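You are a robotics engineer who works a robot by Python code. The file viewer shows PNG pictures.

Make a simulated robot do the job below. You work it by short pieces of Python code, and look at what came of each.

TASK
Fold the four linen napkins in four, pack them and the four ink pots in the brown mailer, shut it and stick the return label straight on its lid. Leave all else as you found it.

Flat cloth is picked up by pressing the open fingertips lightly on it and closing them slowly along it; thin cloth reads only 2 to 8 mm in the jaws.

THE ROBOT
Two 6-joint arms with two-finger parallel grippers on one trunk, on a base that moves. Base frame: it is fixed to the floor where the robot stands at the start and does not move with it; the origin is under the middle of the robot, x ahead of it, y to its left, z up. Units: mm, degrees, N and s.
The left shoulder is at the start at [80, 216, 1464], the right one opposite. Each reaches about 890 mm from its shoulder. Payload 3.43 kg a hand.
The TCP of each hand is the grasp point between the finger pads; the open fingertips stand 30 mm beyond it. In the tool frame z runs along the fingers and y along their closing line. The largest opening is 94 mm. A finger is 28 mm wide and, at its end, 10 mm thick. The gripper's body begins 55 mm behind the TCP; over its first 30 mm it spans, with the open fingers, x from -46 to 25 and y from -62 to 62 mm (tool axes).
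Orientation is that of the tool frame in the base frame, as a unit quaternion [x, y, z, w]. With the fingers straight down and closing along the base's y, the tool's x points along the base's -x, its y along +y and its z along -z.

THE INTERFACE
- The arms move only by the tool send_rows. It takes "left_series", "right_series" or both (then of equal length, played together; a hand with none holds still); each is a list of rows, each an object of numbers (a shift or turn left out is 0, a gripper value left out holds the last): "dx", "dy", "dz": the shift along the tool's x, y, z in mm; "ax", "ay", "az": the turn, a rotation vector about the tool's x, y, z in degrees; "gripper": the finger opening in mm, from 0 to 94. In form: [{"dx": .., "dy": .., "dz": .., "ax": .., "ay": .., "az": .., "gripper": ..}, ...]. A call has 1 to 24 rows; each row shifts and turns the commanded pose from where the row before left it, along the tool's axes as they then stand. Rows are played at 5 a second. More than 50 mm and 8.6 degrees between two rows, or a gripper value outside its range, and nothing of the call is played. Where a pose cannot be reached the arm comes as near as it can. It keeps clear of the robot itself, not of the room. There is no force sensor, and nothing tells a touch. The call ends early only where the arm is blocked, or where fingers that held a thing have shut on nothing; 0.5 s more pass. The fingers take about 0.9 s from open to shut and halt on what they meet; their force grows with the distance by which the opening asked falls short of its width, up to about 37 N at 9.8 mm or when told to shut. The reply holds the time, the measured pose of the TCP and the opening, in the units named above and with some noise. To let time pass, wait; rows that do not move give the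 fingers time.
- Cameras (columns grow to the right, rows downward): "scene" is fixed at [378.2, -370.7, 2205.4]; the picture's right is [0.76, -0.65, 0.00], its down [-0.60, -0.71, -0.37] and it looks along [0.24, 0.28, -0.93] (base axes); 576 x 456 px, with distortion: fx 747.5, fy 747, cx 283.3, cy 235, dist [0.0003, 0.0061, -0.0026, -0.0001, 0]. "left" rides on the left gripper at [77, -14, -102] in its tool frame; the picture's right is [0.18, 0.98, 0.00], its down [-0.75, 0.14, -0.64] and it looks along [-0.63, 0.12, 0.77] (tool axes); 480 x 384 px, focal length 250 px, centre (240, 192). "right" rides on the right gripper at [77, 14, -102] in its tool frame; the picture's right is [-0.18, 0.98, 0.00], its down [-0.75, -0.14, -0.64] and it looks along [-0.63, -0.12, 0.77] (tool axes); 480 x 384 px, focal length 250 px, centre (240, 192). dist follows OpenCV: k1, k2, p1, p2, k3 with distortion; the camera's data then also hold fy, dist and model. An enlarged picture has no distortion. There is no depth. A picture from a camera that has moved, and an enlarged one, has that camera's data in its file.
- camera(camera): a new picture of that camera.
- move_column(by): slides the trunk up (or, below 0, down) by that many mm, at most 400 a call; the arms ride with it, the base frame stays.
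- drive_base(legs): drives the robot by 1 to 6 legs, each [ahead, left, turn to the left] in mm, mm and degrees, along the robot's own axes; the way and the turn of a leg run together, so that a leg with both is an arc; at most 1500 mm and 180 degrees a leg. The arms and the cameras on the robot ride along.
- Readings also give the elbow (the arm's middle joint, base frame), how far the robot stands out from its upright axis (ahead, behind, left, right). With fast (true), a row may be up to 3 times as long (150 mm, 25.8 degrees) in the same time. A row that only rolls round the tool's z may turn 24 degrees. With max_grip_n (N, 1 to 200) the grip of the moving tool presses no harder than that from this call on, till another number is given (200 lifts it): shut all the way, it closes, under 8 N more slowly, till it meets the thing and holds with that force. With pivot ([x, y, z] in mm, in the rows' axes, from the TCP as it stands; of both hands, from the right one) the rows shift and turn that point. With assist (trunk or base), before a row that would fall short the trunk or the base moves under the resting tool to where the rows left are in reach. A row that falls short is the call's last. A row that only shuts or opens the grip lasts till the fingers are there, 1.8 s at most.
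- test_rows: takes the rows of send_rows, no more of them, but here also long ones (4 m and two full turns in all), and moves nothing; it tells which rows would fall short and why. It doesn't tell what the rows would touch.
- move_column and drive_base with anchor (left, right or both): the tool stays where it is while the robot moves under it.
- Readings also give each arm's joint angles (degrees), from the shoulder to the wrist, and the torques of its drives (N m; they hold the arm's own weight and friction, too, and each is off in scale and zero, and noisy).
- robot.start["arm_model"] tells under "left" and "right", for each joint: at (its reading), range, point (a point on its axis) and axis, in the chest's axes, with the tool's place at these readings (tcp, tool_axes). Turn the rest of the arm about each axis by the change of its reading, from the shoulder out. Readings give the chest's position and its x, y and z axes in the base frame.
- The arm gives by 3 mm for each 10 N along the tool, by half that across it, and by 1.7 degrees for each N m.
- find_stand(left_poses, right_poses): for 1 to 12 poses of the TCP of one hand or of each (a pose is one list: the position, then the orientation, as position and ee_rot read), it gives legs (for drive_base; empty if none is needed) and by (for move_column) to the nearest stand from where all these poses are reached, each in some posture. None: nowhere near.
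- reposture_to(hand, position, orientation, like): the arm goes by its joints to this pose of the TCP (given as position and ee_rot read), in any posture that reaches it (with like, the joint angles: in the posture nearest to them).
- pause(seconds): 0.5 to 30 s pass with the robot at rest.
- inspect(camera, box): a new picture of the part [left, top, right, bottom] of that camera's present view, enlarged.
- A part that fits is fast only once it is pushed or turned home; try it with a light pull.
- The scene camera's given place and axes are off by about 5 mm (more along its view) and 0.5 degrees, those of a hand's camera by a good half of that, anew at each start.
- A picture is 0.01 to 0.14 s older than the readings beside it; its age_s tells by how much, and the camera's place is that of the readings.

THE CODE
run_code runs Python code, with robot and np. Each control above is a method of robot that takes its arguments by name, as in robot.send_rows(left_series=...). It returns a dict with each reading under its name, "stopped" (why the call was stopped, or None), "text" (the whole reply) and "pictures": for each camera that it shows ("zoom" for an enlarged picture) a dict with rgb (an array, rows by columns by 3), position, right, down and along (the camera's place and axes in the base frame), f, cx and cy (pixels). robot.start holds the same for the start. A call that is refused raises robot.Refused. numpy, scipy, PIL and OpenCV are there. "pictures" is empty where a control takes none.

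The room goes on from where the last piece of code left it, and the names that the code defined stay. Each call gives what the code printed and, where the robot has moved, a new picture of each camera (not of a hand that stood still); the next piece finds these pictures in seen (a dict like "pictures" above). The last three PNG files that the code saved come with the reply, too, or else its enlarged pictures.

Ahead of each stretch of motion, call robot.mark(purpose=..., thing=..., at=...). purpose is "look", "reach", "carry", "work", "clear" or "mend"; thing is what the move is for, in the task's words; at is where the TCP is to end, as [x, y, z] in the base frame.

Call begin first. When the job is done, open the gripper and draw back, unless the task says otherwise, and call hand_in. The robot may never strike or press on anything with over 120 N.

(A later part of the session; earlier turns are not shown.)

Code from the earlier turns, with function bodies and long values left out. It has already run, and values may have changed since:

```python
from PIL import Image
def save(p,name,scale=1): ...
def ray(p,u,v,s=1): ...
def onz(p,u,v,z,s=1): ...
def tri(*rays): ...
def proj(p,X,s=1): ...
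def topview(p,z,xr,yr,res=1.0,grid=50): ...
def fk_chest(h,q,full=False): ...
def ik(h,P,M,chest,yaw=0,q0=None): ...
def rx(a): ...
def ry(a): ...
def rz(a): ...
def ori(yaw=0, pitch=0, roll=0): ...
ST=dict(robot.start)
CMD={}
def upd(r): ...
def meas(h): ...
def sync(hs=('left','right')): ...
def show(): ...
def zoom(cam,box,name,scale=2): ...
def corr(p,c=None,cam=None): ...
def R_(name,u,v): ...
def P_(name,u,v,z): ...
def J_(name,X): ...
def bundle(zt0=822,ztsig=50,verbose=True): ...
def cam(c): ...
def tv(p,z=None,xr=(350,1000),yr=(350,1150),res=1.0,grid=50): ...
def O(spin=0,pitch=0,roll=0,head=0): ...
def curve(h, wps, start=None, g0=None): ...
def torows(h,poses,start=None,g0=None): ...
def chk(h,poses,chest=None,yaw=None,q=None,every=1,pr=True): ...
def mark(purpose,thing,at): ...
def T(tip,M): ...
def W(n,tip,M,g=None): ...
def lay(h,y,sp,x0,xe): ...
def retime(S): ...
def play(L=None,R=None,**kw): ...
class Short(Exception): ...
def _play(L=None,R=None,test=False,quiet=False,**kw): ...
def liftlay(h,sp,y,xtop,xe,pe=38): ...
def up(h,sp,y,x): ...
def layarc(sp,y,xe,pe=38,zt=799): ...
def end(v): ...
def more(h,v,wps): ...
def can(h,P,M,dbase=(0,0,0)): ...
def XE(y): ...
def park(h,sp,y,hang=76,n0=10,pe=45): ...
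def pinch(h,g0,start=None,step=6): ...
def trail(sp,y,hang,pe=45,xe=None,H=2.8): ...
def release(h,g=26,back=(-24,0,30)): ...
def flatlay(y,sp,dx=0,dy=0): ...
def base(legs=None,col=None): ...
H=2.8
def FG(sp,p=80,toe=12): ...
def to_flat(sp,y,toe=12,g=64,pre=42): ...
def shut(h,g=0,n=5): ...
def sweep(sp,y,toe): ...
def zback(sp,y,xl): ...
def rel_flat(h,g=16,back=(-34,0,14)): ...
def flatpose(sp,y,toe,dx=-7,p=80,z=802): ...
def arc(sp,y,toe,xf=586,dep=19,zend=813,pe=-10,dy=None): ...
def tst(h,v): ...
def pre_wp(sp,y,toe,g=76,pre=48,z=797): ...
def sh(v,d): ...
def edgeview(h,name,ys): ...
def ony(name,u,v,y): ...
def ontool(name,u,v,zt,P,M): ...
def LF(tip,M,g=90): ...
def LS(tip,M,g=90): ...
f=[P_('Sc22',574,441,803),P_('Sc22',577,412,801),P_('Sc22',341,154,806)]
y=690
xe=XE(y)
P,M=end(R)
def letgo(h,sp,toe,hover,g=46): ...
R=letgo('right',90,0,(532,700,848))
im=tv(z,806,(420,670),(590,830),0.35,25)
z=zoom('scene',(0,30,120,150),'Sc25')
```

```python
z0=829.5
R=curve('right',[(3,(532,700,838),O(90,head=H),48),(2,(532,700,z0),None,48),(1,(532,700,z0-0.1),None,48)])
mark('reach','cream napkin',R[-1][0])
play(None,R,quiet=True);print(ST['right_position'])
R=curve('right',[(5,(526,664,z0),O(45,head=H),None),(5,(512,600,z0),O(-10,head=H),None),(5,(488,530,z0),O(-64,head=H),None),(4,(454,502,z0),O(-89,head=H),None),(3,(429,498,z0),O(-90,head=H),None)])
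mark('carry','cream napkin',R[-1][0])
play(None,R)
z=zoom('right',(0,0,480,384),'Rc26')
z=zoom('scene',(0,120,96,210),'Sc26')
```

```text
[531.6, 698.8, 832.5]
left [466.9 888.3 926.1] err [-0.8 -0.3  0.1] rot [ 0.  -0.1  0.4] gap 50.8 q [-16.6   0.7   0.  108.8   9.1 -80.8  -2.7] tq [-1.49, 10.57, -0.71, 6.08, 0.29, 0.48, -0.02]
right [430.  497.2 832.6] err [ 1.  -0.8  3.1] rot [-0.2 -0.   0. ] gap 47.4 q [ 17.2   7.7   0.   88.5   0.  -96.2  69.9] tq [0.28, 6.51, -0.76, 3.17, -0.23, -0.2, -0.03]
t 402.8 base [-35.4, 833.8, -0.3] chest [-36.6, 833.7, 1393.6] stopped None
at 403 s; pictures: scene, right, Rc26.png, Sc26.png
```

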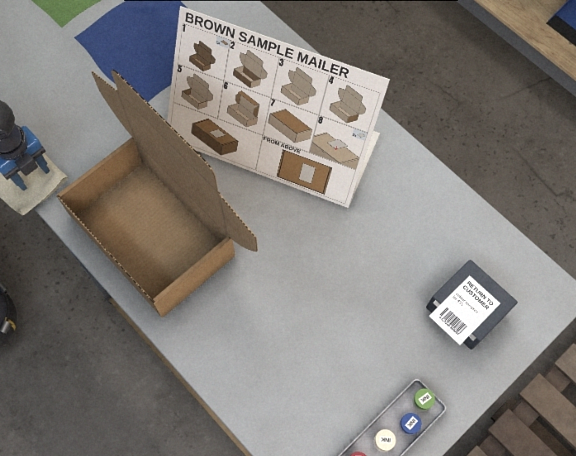

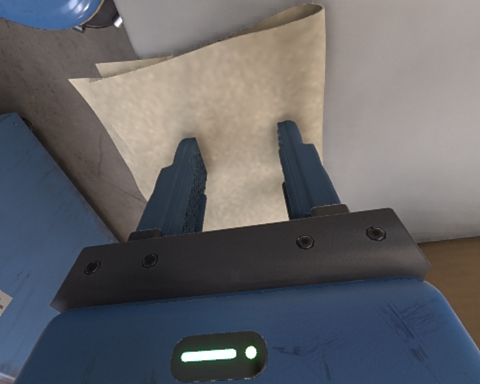

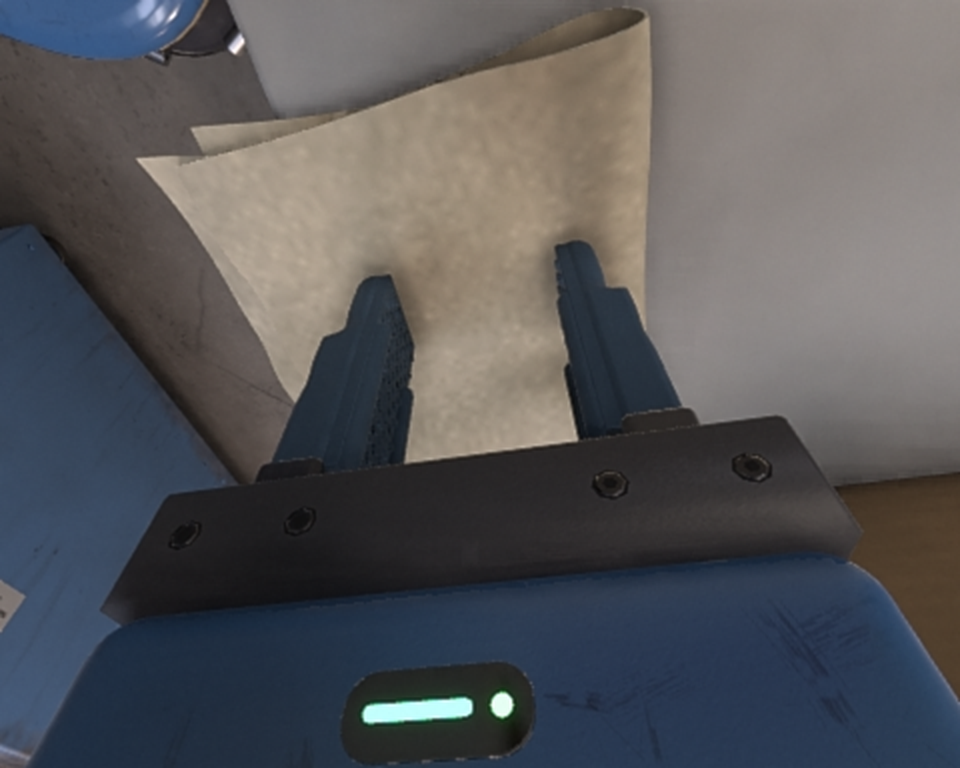

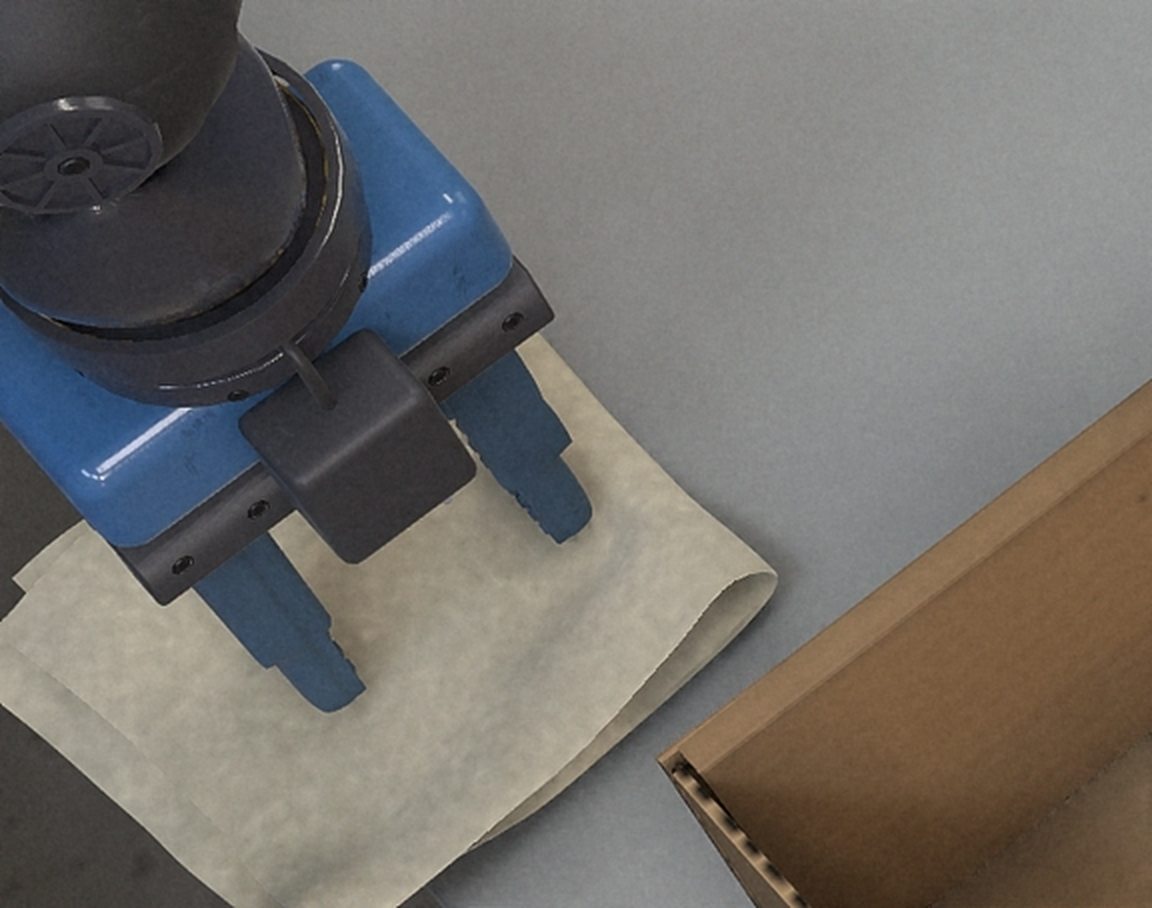

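```python
z=zoom('left',(200,130,420,270),'Lg0')
im=tv(z,801,(620,980),(720,1080),0.5,25);Image.fromarray(im).save('t.png')
z=zoom('scene',(0,0,200,120),'Sg0')
```

```text
at 403 s; pictures: Lg0.png, t.png, Sg0.png
```

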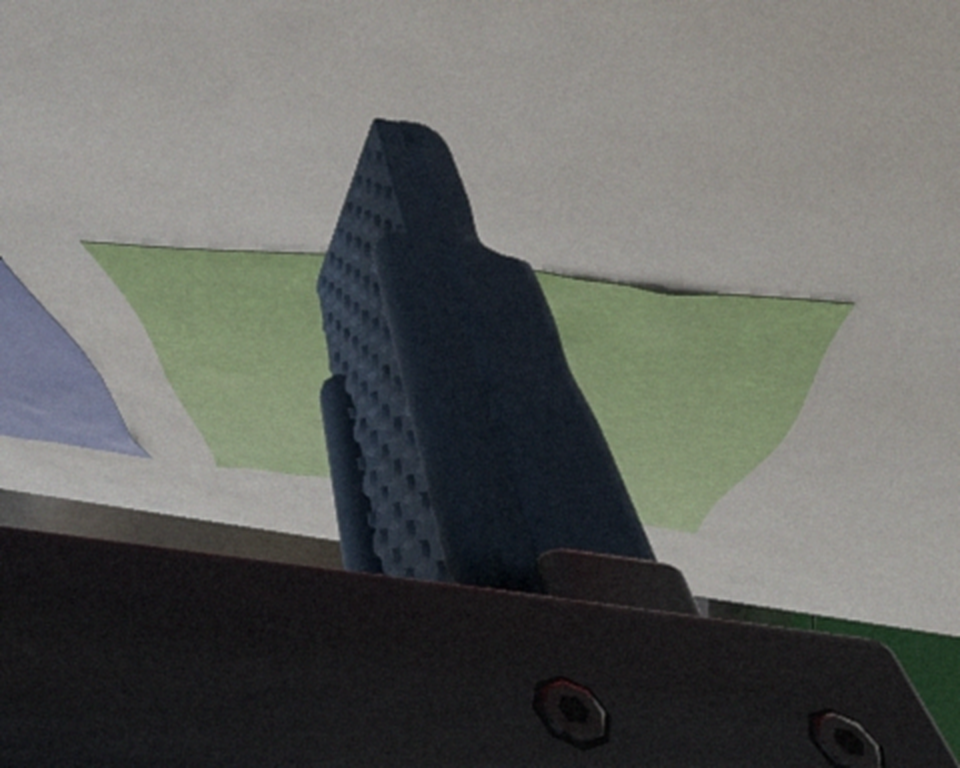

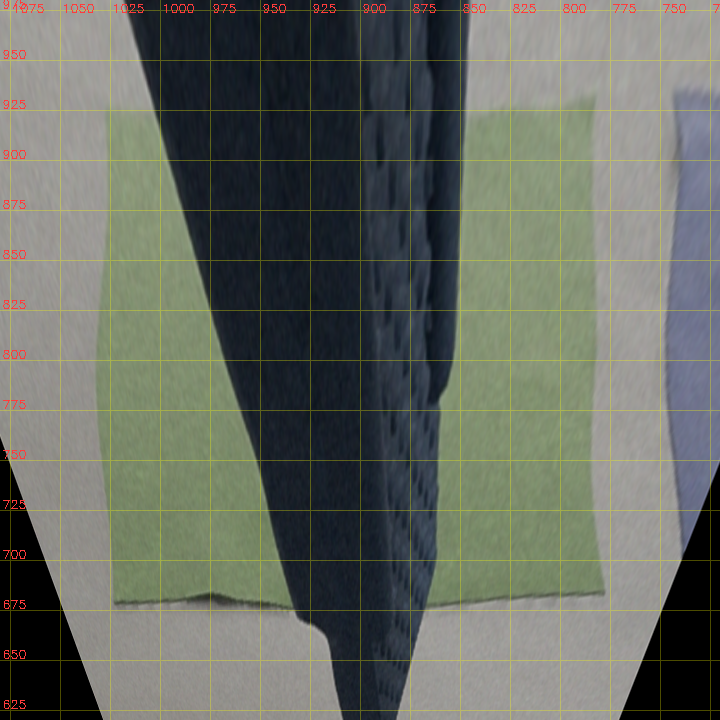

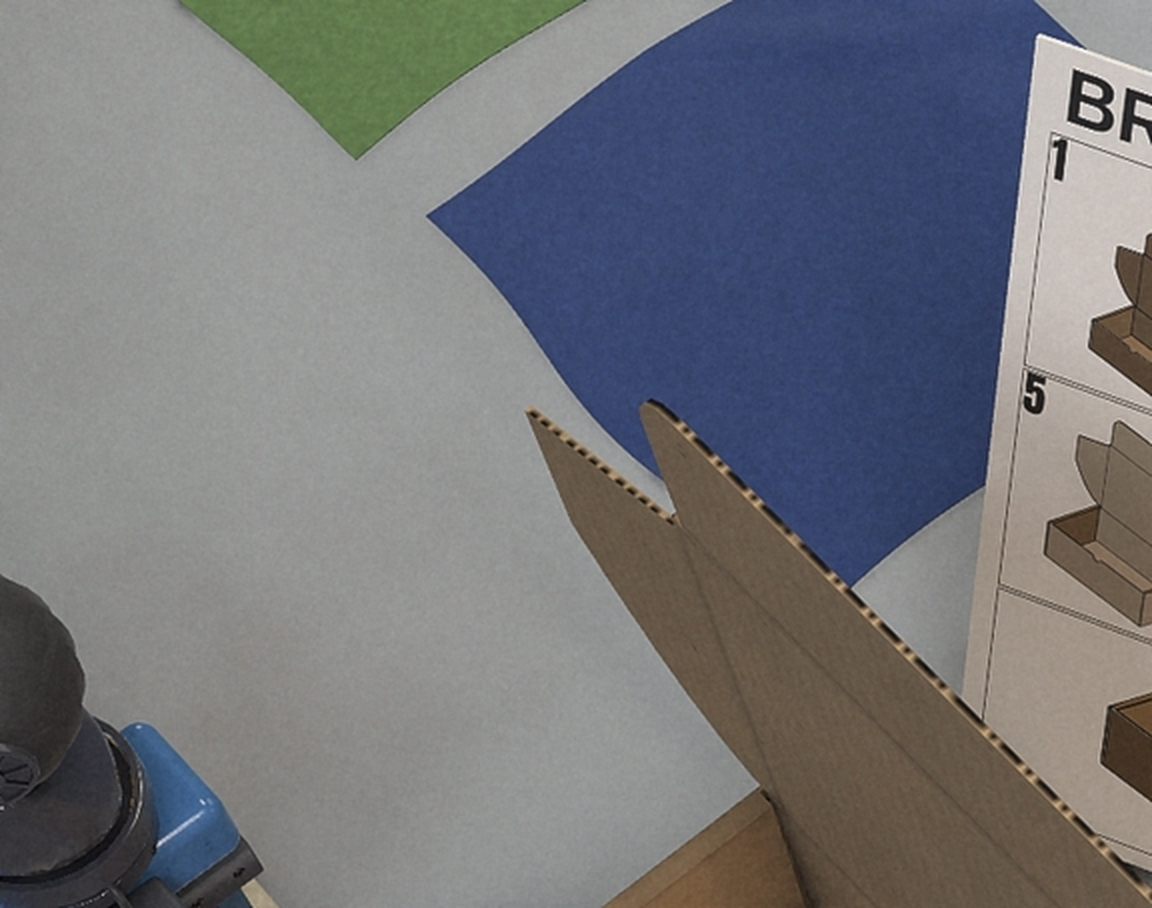

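```python
MG=O(0,30,0,head=1.3)
R=curve('right',[(2,(429,498,852),None,None),(6,(410,560,920),O(-45,8,head=H),60),(9,(380,650,950),O(25,20,head=H),64)])
L=curve('left',[(5,None,None,None),W(12,(715,902,875),MG,90)])
mark('reach','green napkin',L[-1][0])
play(L,R,quiet=True)
base(col=-34)
z=zoom('left',(0,0,480,384),'Lg1')
im=tv(z,801,(620,980),(720,1080),0.5,25);Image.fromarray(im).save('t.png')
```

```text
col None
left [699.6 900.8 866.4] err [0. 0. 0.] rot [0. 0. 0.] gap 89.9 q [-15.1  39.2   0.   46.8  -9.7 -57.1  19.4] tq [-1.07, 21.07, -0.62, 5.97, -0.12, 0.58, 0.0]
right [379.7 648.8 915.8] err [0. 0. 0.] rot [0. 0. 0.] gap 63.4 q [ -6.1 -10.8   0.  127.9  -1.  -97.1 -22.2] tq [-0.14, 4.15, -0.71, 5.84, 0.0, 0.61, -0.08]
t 408.8 base [-35.3, 833.8, -0.3] chest [-36.2, 833.3, 1360.0] stopped None
at 409 s; pictures: scene, right, left, Lg1.png, t.png
```

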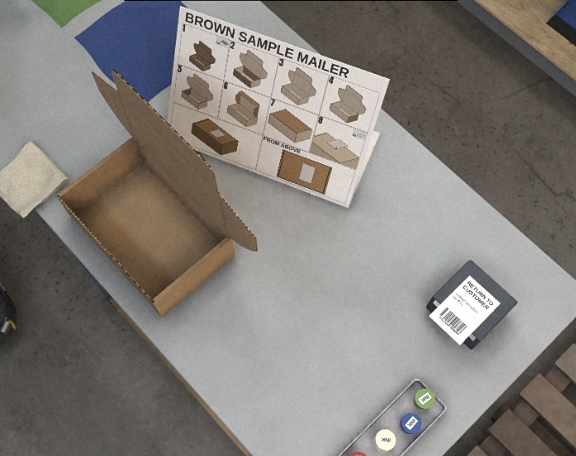

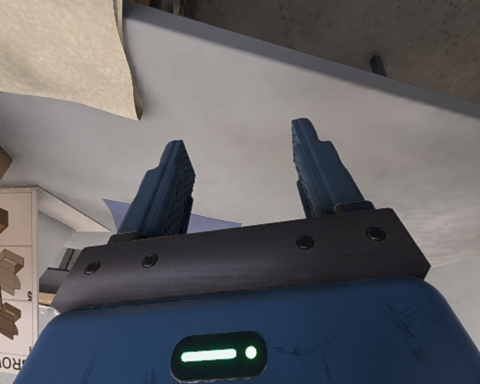

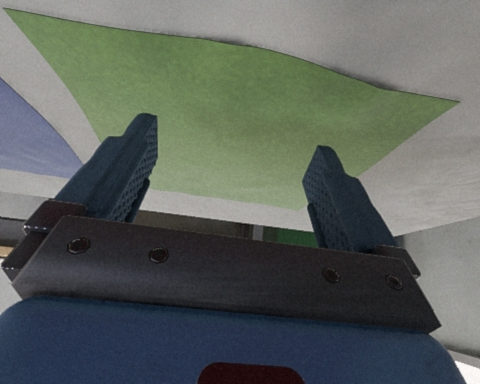

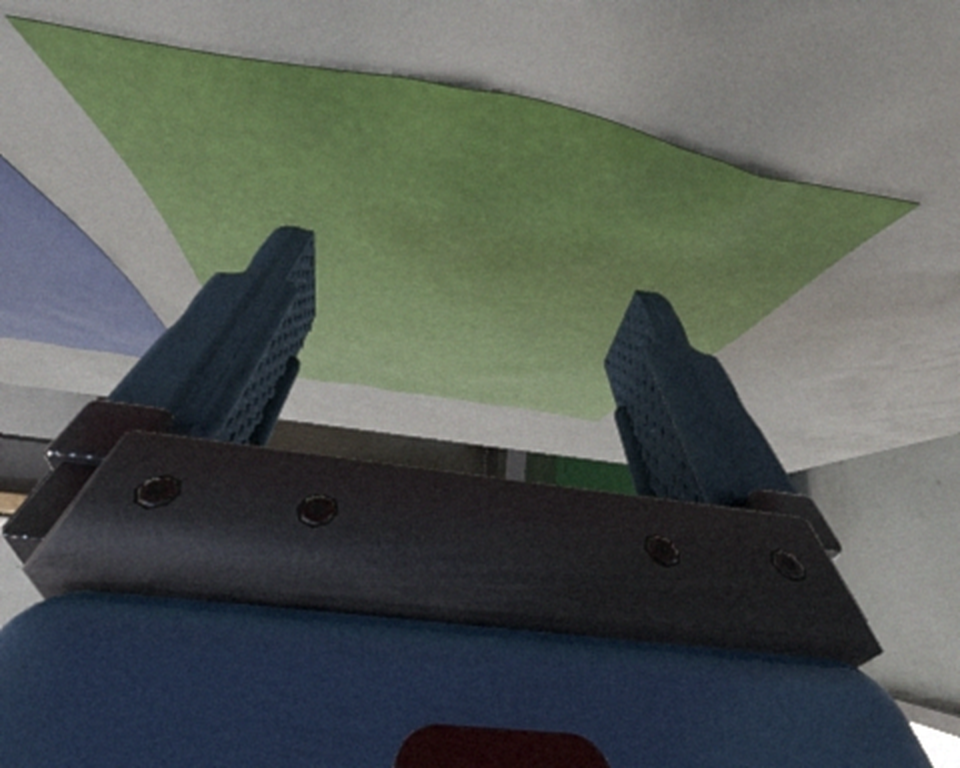

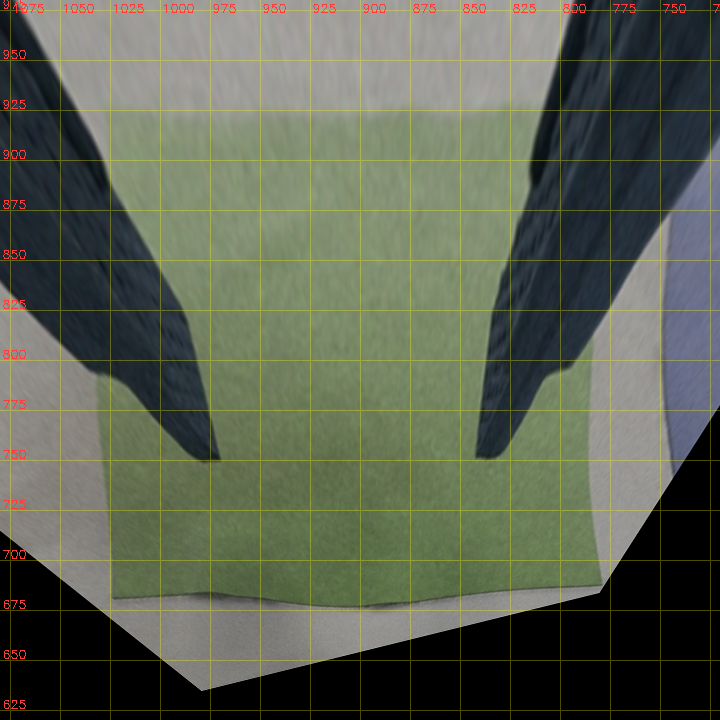

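```python
L=curve('left',[W(3,(735,903,814),MG,90),W(2,(738,903,804.5),MG,90)])
mark('reach','green napkin',L[-1][0])
play(L)
```

```text
Traceback (most recent call last):
  File "code134", line 3, in <module>
    play(L)
    ~~~~^^^
  File "code22", line 19, in play
    return _play(S.get('left'),S.get('right'),**kw)
  File "code24", line 15, in _play
    if 'every row is in reach' not in t: raise Short('not sent (rows %d-%d): '%(a,b)+t)
                                         ^^^^^^^^^^^^^^^^^^^^^^^^^^^^^^^^^^^^^^^^^^^^^^
Short: not sent (rows 0-5): left hand would fall short: row 4, 5 (row 4: the arm is stretched; short by 5.0 mm and 0.0 degrees; the last pose is in reach with the trunk moved by -150.0 mm; with assist the robot looks for a place from which the rows are in reach)
at 409 s; pictures: scene
```

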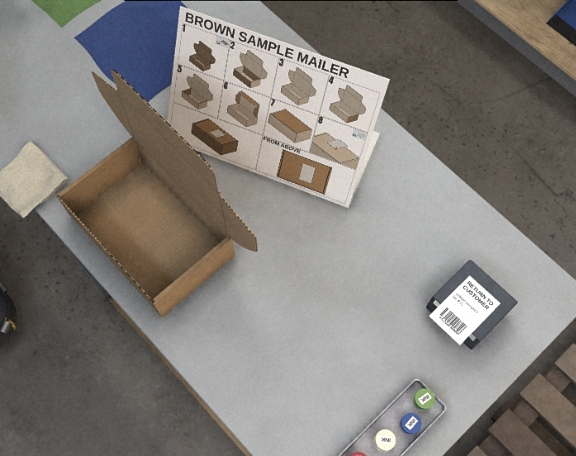

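```python
MG=O(0,40,0,head=1.3)
L=curve('left',[W(3,(733,903,817),MG,90),W(2,(736,903,807),MG,90)])
mark('reach','green napkin',L[-1][0])
play(L)
```

```text
left [716.5 902.1 832.9] err [-0.2 -0.5  2.9] rot [ 0.  -0.1  0.1] gap 89.9 q [-15.3  40.9   0.   33.4 -18.  -36.8  27.4] tq [-0.87, 17.89, -0.41, 3.61, 0.03, 0.04, 0.02]
right [379.  648.8 915.9] err [-0.7  0.   0.1] rot [ 0.  -0.1  0. ] gap 63.4 q [ -6.1 -10.8   0.  127.8  -1.  -97.  -22.2] tq [-0.1, 4.3, -0.69, 6.01, -0.01, 0.52, -0.08]
t 410.1 base [-35.4, 833.9, -0.3] chest [-37.3, 833.2, 1360.0] stopped None
at 410 s; pictures: scene, left
```

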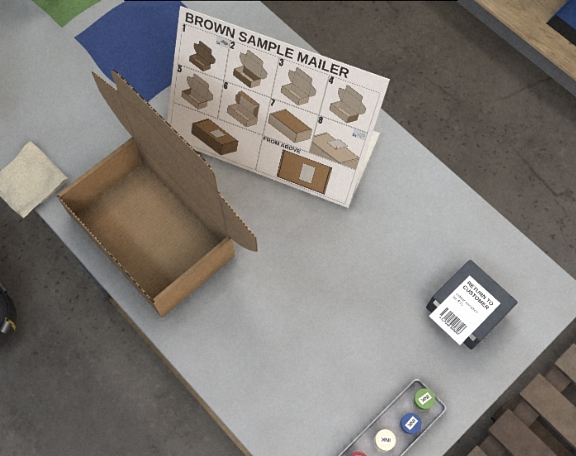

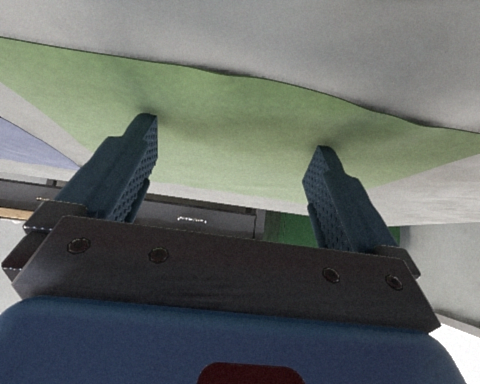

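```python
zt=807
L=curve('left',[W(5,(651,888,zt),O(0,40,0,head=1.5)),W(4,(571,877,zt),O(0,40,0,head=1.9)),W(3,(518,866,zt),O(0,40,0,head=2.2)),W(2,(481,853,zt),O(0,40,0,head=2.4)),W(3,(438,841,zt),O(0,40,0,head=2.7)),W(4,(396,837,zt),O(0,40,0,head=2.8))])
mark('carry','green napkin',L[-1][0])
chk('left',L)
play(L)
z=zoom('left',(0,0,480,384),'Lg2')
z2=zoom('right',(120,0,480,288),'Rg2')
z=zoom('scene',(0,0,200,160),'Sg2')
```

```text
left ik err max 0.0 at 16 min [-47.1  -9.3  41.4 -31.7 -69.9  26.7] max [-15.8  36.4 104.2 -17.  -40.4  54.6] end [-47.1  -9.3 104.2 -31.7 -69.9  54.6]
left [376.8 835.  832.9] err [ 0.1 -1.1  2.9] rot [ 0.2 -0.2  0.2] gap 89.8 q [-47.5  -9.4   0.  104.8 -31.9 -70.   54.5] tq [-0.04, 4.84, -0.09, 4.42, 0.41, -0.05, 0.11]
right [379.5 648.7 915.6] err [-0.2 -0.1 -0.2] rot [0. 0. 0.] gap 63.4 q [ -6.1 -10.8   0.  127.8  -1.  -97.1 -22.2] tq [-0.13, 4.56, -0.66, 6.19, 0.0, 0.53, -0.08]
t 414.7 base [-35.4, 833.8, -0.3] chest [-36.4, 833.2, 1359.9] stopped None
at 415 s; pictures: scene, left, Lg2.png, Rg2.png, Sg2.png
```

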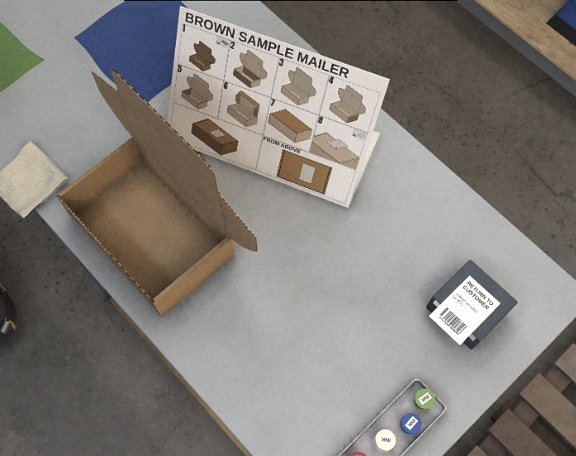

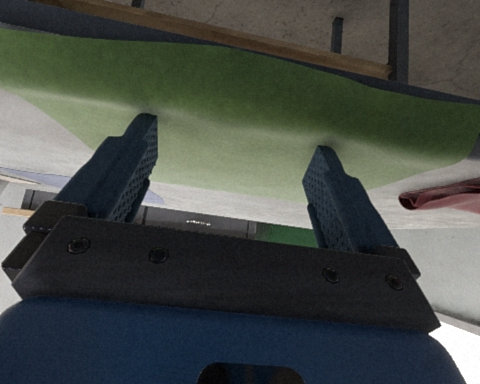

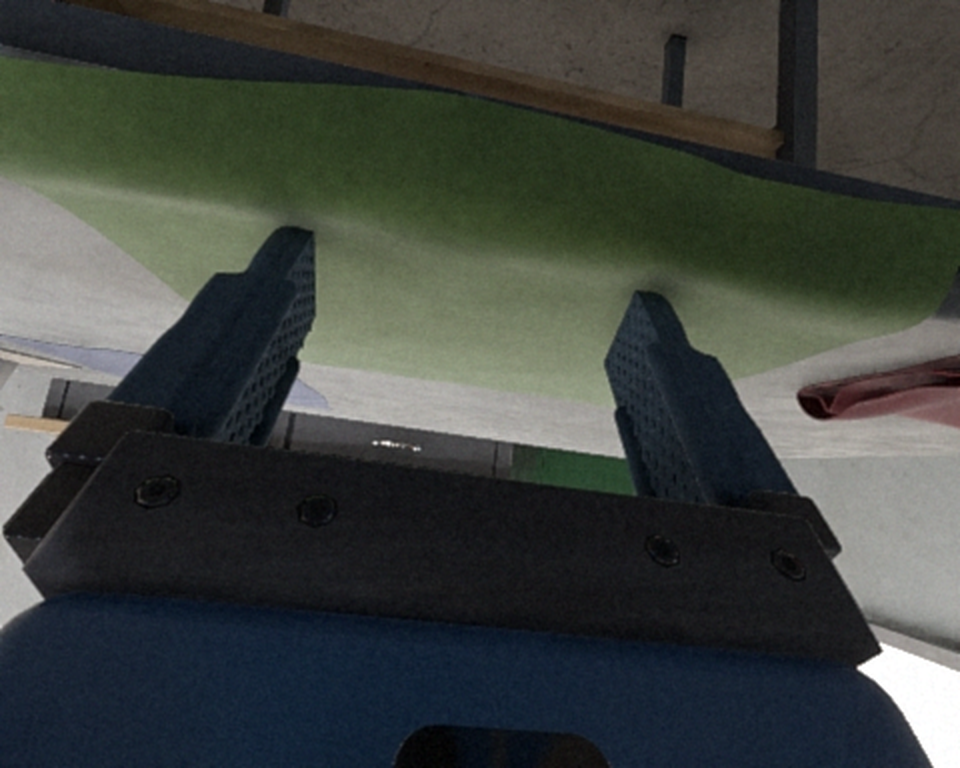

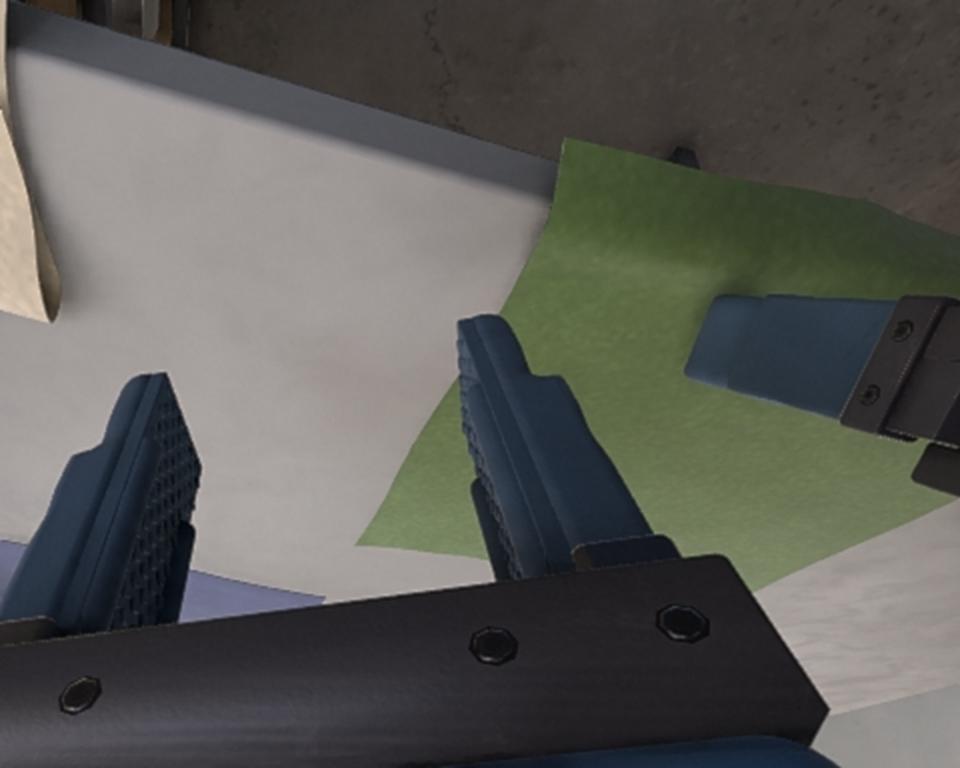

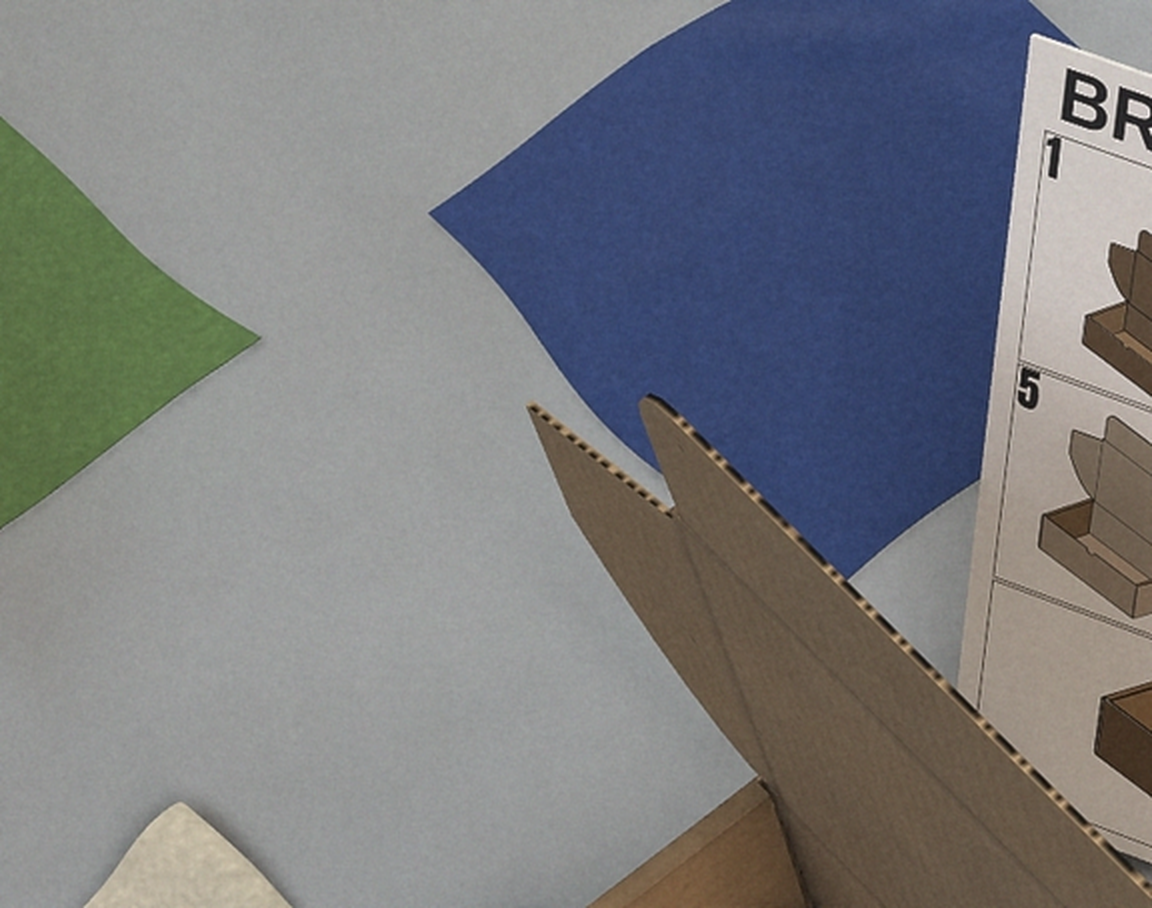

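```python
print('far right',P_('Sg2',260,338,801),P_('Rg2',357,544,801),'far hem',P_('Sg2',0,117,801),'edge right',P_('Rg2',545,228,800),'left',P_('Lg2',925,322,800),P_('Lg2',740,375,801),P_('Lg2',600,400,801),P_('Lg2',305,365,801))
o,d=R_('Rg2',566,139);print([o+d*(y-o[1])/d[1] for y in (708,712,716)])
yl,yr=914,758
def two_pre(yl,yr,tl=16,tr=17,g=72,pre=42,z=797):
    L=curve('left',[W(2,(XE(837)+20,840,830),O(-3,40,0,head=H),86),W(5,(XE(yl)-14,yl-20,868),O(-45,36,-6,head=H),72),W(5,(XE(yl)-pre+2,yl,846),O(-82,54,-tl*.8,head=H),g),W(4,(XE(yl)-pre,yl,z),FG(-90,77,tl),g)])
    R=curve('right',[(3,None,None,None),W(5,(XE(yr)-20,yr-50,872),O(58,32,6,head=H),68),W(4,(XE(yr)-pre+2,yr-4,846),O(86,54,tr*.8,head=H),g),W(4,(XE(yr)-pre,yr,z),FG(90,77,tr),g)])
    return L,R
L,R=two_pre(yl,yr)
chk('left',L);chk('right',R)
def tst2(L,R):
    st=int(np.ceil(len(L)/24));return robot.test_rows(left_series=torows('left',(L[::-1][::st])[::-1]),right_series=torows('right',(R[::-1][::st])[::-1]))['text'][:400]
print(tst2(L,R))
L2=more('left',L,[W(2,(XE(yl)-6,yl,801),FG(-90,80,16))]+arc(-90,yl,16,xf=590,pe=-8));R2=more('right',R,[W(2,(XE(yr)-6,yr,801),FG(90,80,17))]+arc(90,yr,17,xf=597,pe=-8))
chk('left',L2);chk('right',R2);print(tst2(L2,R2))
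```

```text
far right [609.8 727.1 801. ] [605.4 728.2 801. ] far hem [588.  883.7 801. ] edge right [386.2 714.  800. ] left [369.6 962.4 800. ] [449.6 964.7 801. ] [559.1 947.5 801. ] [602.3 755.6 801. ]
[array([364.4, 708. , 790.7]), array([368.7, 712. , 781.4]), array([373. , 716. , 772.2])]
left ik err max 0.0 at 0 min [ -53.7  -36.2   93.2 -104.9  -74.   -22.4] max [-38.3  -9.7 127.  -18.7 -36.5  52.1] end [ -53.7  -32.    93.2 -104.9  -40.9   33.5]
right ik err max 0.0 at 4 min [ -39.2  -36.2   93.3 -129.7  -97.1  -50.6] max [ -6.3 -10.7 131.   -0.8 -18.4  50.3] end [ -39.2  -32.3   93.3 -129.7  -24.    50.3]
every row is in reach
left ik err max 0.0 at 0 min [ -53.7  -36.2   53.3 -120.2 -102.8  -79.8] max [ -5.7  34.9 127.   17.1 -21.5  52.1] end [ -5.7  34.9  53.3  17.1 -93.4 -79.8]
right ik err max 0.0 at 4 min [ -39.2  -36.2   44.2 -153.3 -102.1  -84.2] max [ -6.3  39.8 131.   17.7  -5.5  69.2] end [ -8.7  39.8  44.2  17.7 -90.2 -84.1]
right hand would fall short: row 10, 11, 12, 13 (row 10: the arm can't take that pose from this posture; short by 3.0 mm and 1.0 degrees; another posture of the arm reaches the last pose; with assist the robot looks for a place from which the rows are in reach)
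at 415 s; pictures: scene
```

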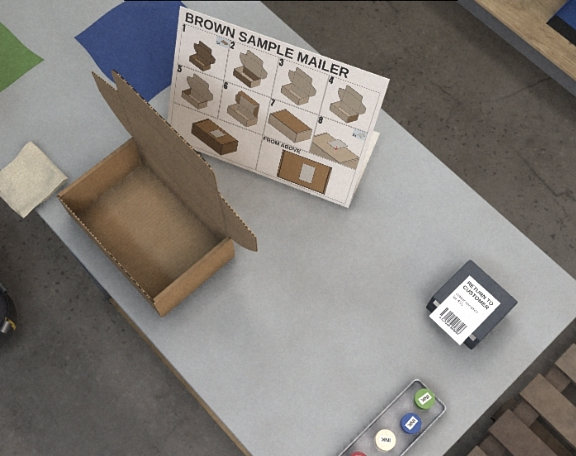

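```python
yl,yr=915,760
L,R=two_pre(yl,yr,16,10)
L2=more('left',L,[W(2,(XE(yl)-6,yl,801),FG(-90,80,16))]+arc(-90,yl,16,xf=589,pe=-8));R2=more('right',R,[W(2,(XE(yr)-6,yr,801),FG(90,80,10))]+arc(90,yr,10,xf=599,pe=-8))
chk('right',R2);t=tst2(L2,R2);print(t)
if 'every row' in t:
    mark('reach','green napkin',L[-1][0])
    play(L,R)
    edgeview('right','Rg3',(714,740,760,800,840))
    edgeview('left','Lg3',(962,935,915,875,840))
```

```text
right ik err max 0.0 at 9 min [ -53.5  -34.3   42.5 -117.  -103.4  -81.3] max [ -6.3  41.4 130.9  11.1 -23.7  38.3] end [-11.6  41.4  42.5  11.1 -90.3 -81.3]
every row is in reach
left [297.1 920.6 804. ] err [-0.4 -1.3  0.5] rot [ 0.1  0.1 -0.1] gap 71.6 q [ -54.4  -32.1    0.    93.5 -103.9  -41.4   32.7] tq [-0.72, -1.66, -0.63, 5.21, -0.51, -0.61, -0.07]
right [304.4 753.7 803.7] err [-0.7  0.3  0.1] rot [-0.2  0.1  0.1] gap 70.4 q [ -54.1  -30.5    0.    93.1 -102.4  -40.7   29.5] tq [0.23, -2.16, -0.65, 5.89, -0.64, -0.33, -0.13]
t 419.1 base [-35.3, 833.8, -0.3] chest [-36.0, 833.2, 1360.0] stopped None
at 419 s; pictures: scene, right, left, Rg3.png, Lg3.png
```

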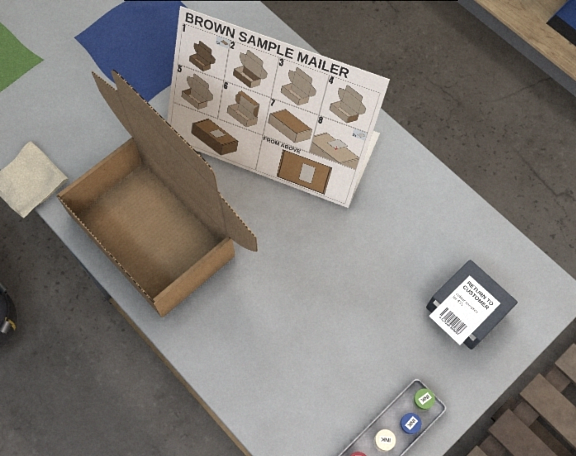

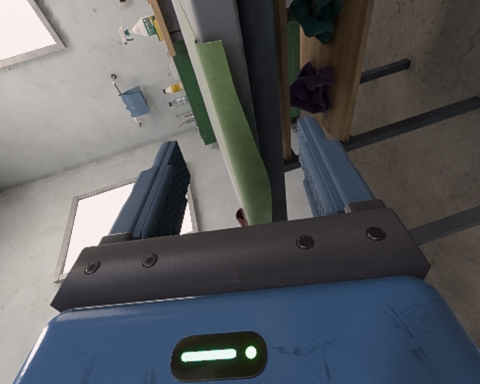

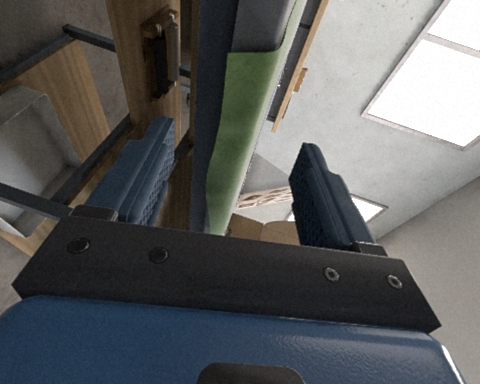

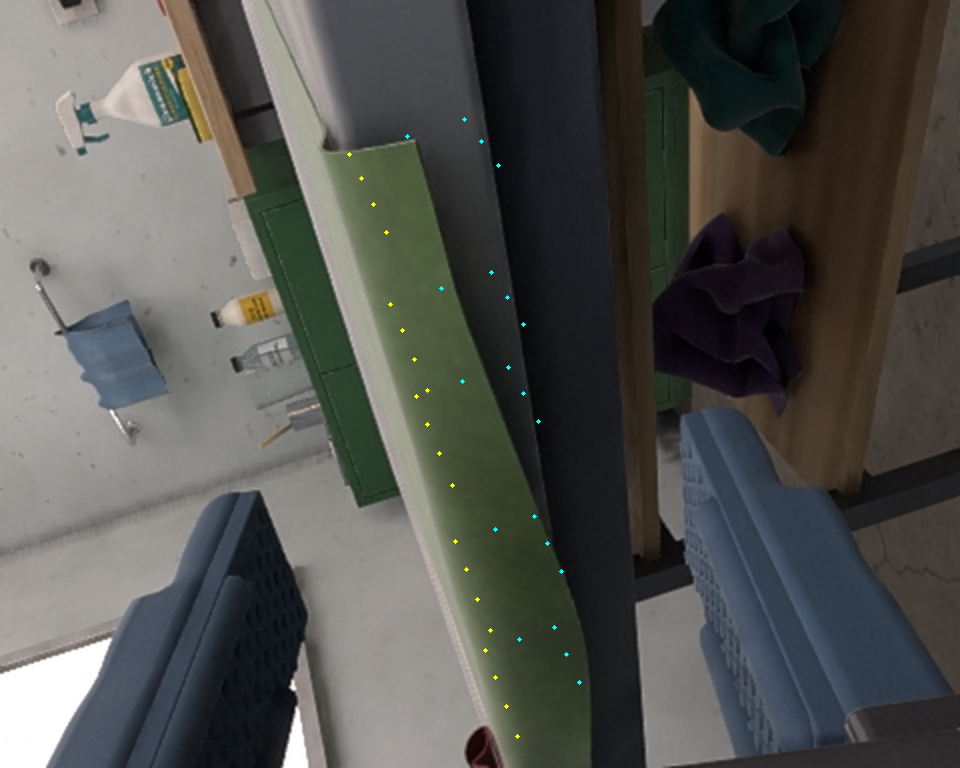

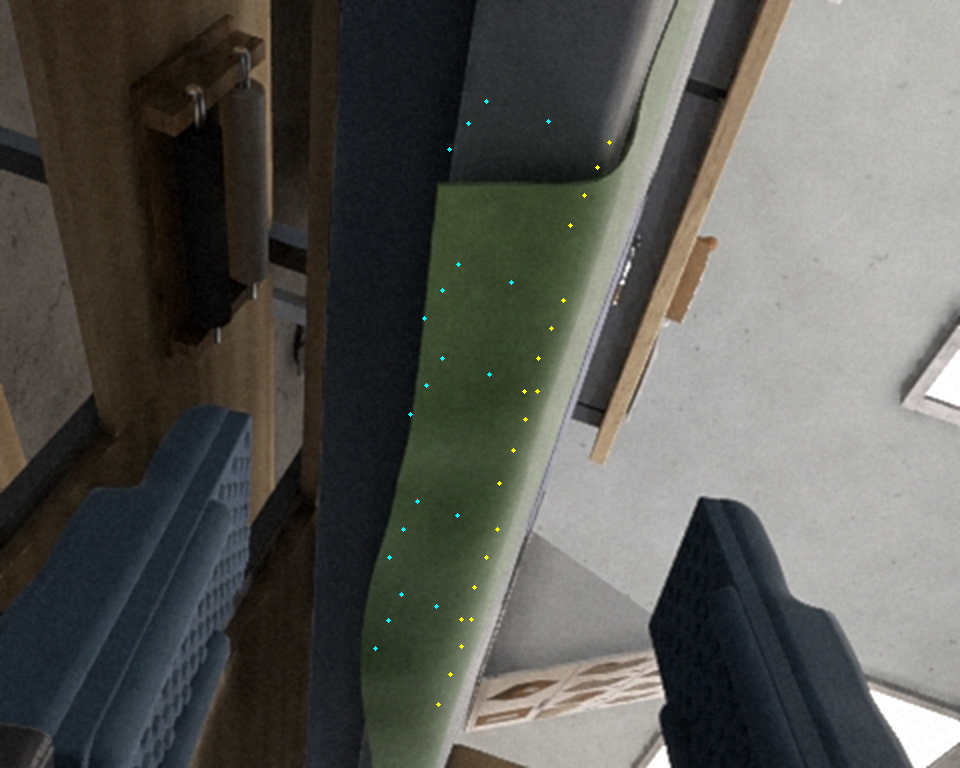

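```python
print(tri(R_('Rg2',566,139),R_('Rg3',415,140)))
def two_grip(yl,yr,tl,tr):
    L=curve('left',[W(4,(XE(yl)-6,yl,801),FG(-90,80,tl),68)]);R=curve('right',[W(4,(XE(yr)-5,yr,801),FG(90,80,tr),68)])
    for v in (L,R):
        P,M=end(v);v+=[(P+[0,0,0.3*((i+1)%2)],M,g) for i,g in enumerate([54,42,30,18,0,0,0,0])]
    return L,R
L,R=two_grip(yl,yr,16,10)
mark('reach','green napkin',L[-1][0])
play(L,R)
z=zoom('right',(160,40,320,168),'Rg4');z=zoom('left',(160,40,320,168),'Lg4')
```

```text
(array([364.8, 709.2, 789.6]), array([0.7, 0.7]))
left [332.7 920.9 806.8] err [-0.5 -1.   0.8] rot [ 0.2  0.1 -0.1] gap 9.4 q [ -41.5  -28.5    0.    90.5 -118.8  -32.3   41.1] tq [-0.91, 0.41, -0.59, 5.74, -0.46, -0.76, 0.03]
right [341.4 753.2 806.5] err [-0.4 -0.2  0.4] rot [-0.1  0.  -0.3] gap 1.9 q [ -42.   -26.7    0.    89.6 -116.7  -32.2   37.7] tq [-0.02, -0.72, -0.64, 5.46, -0.42, -0.54, -0.07]
t 423.5 base [-35.4, 833.8, -0.3] chest [-36.0, 833.3, 1359.9] stopped None
at 424 s; pictures: scene, right, left, Rg4.png, Lg4.png
```

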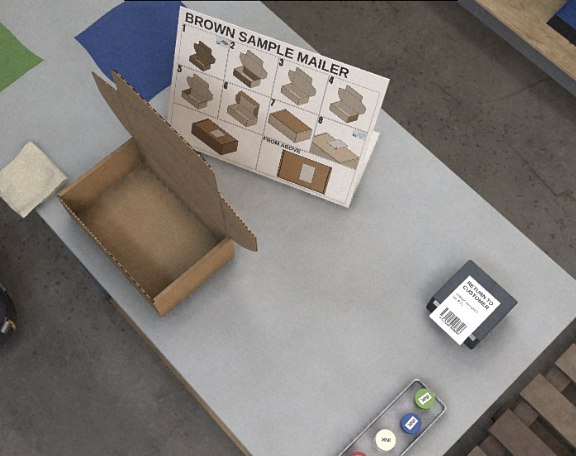

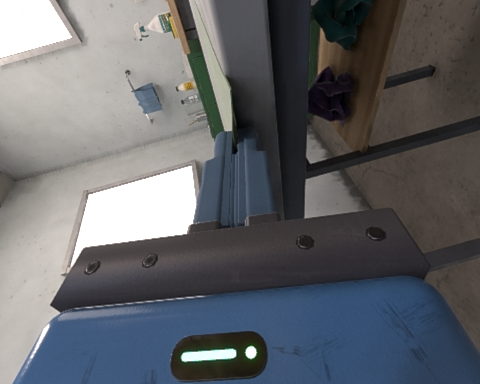

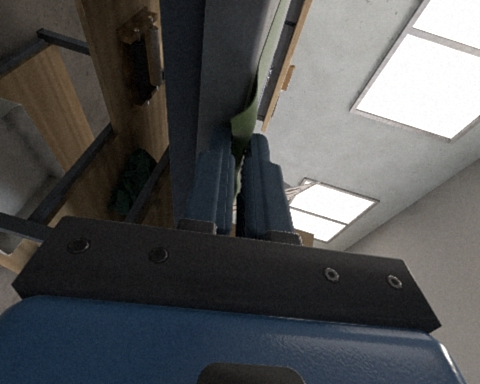

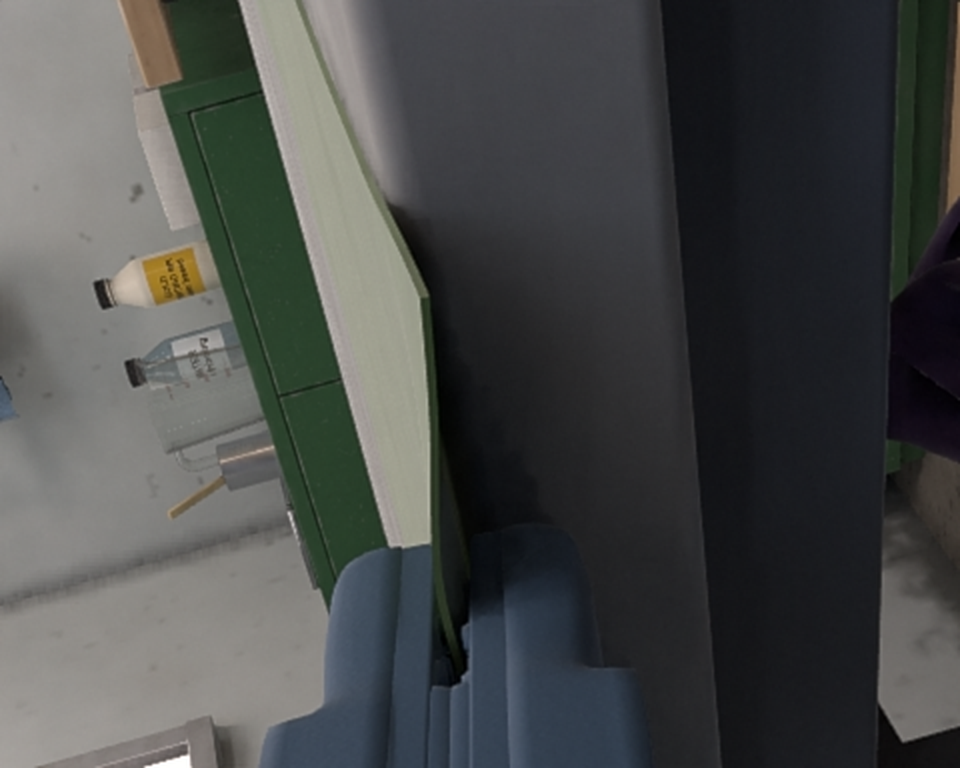

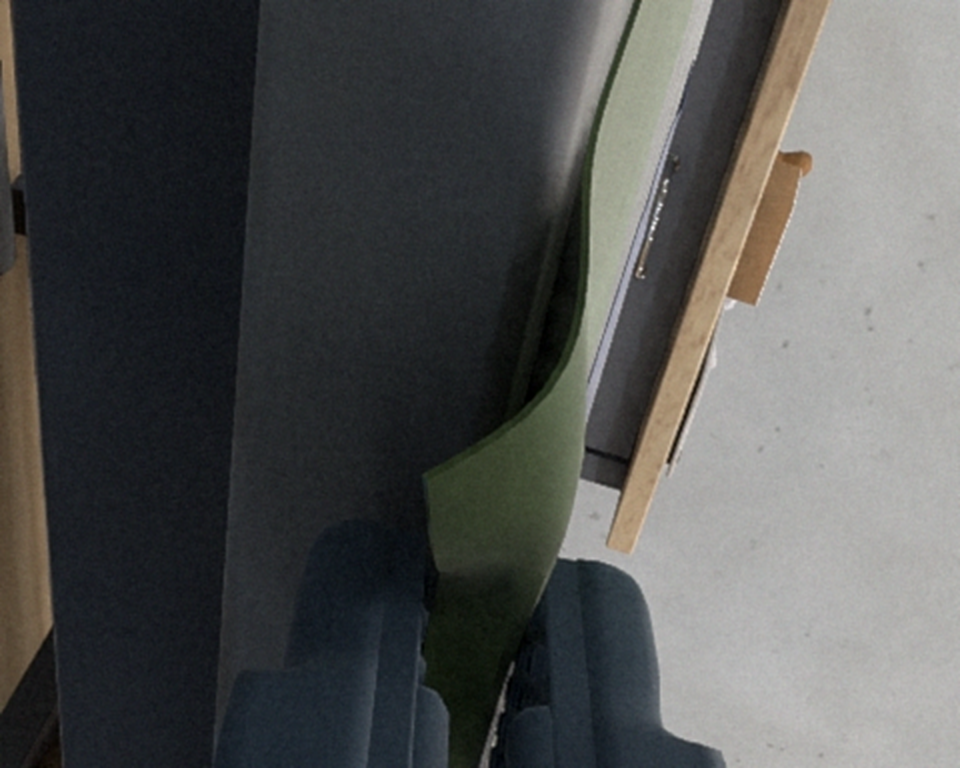

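```python
P,M=CMD['left']
L=[(P+[0,0,1],M,18.),(P+[0,0,2.5],M,22.),(P+[-1,0,4],M,22.),(P+[-4,0,5],M,22.),(P+[-7,0,6],M,22.),(P+[-7.5,0,5],M,14.),(P+[-7.5,0,3],M,0.),(P+[-7.5,0,1],M,0.),(P+[-7.5,0,0.6],M,0.),(P+[-7.5,0,0.3],M,0.)]
mark('mend','green napkin',L[-1][0])
play(L)
z=zoom('left',(160,40,320,168),'Lg5')
```

```text
left [325.3 920.6 808.2] err [-0.4 -1.3  1.9] rot [ 0.3  0.2 -0.1] gap 1.7 q [ -44.   -29.3    0.    91.2 -116.1  -34.2   39.3] tq [-0.68, -0.12, -0.13, 5.69, -0.48, -0.76, -0.07]
right [341.4 753.2 806.5] err [-0.4 -0.2  0.4] rot [-0.1  0.  -0.3] gap 1.9 q [ -42.   -26.7    0.    89.6 -116.7  -32.2   37.7] tq [-0.06, -0.6, -0.65, 5.39, -0.45, -0.54, -0.08]
t 425.6 base [-35.4, 833.8, -0.3] chest [-36.0, 833.3, 1359.9] stopped None
at 426 s; pictures: scene, left, Lg5.png
```

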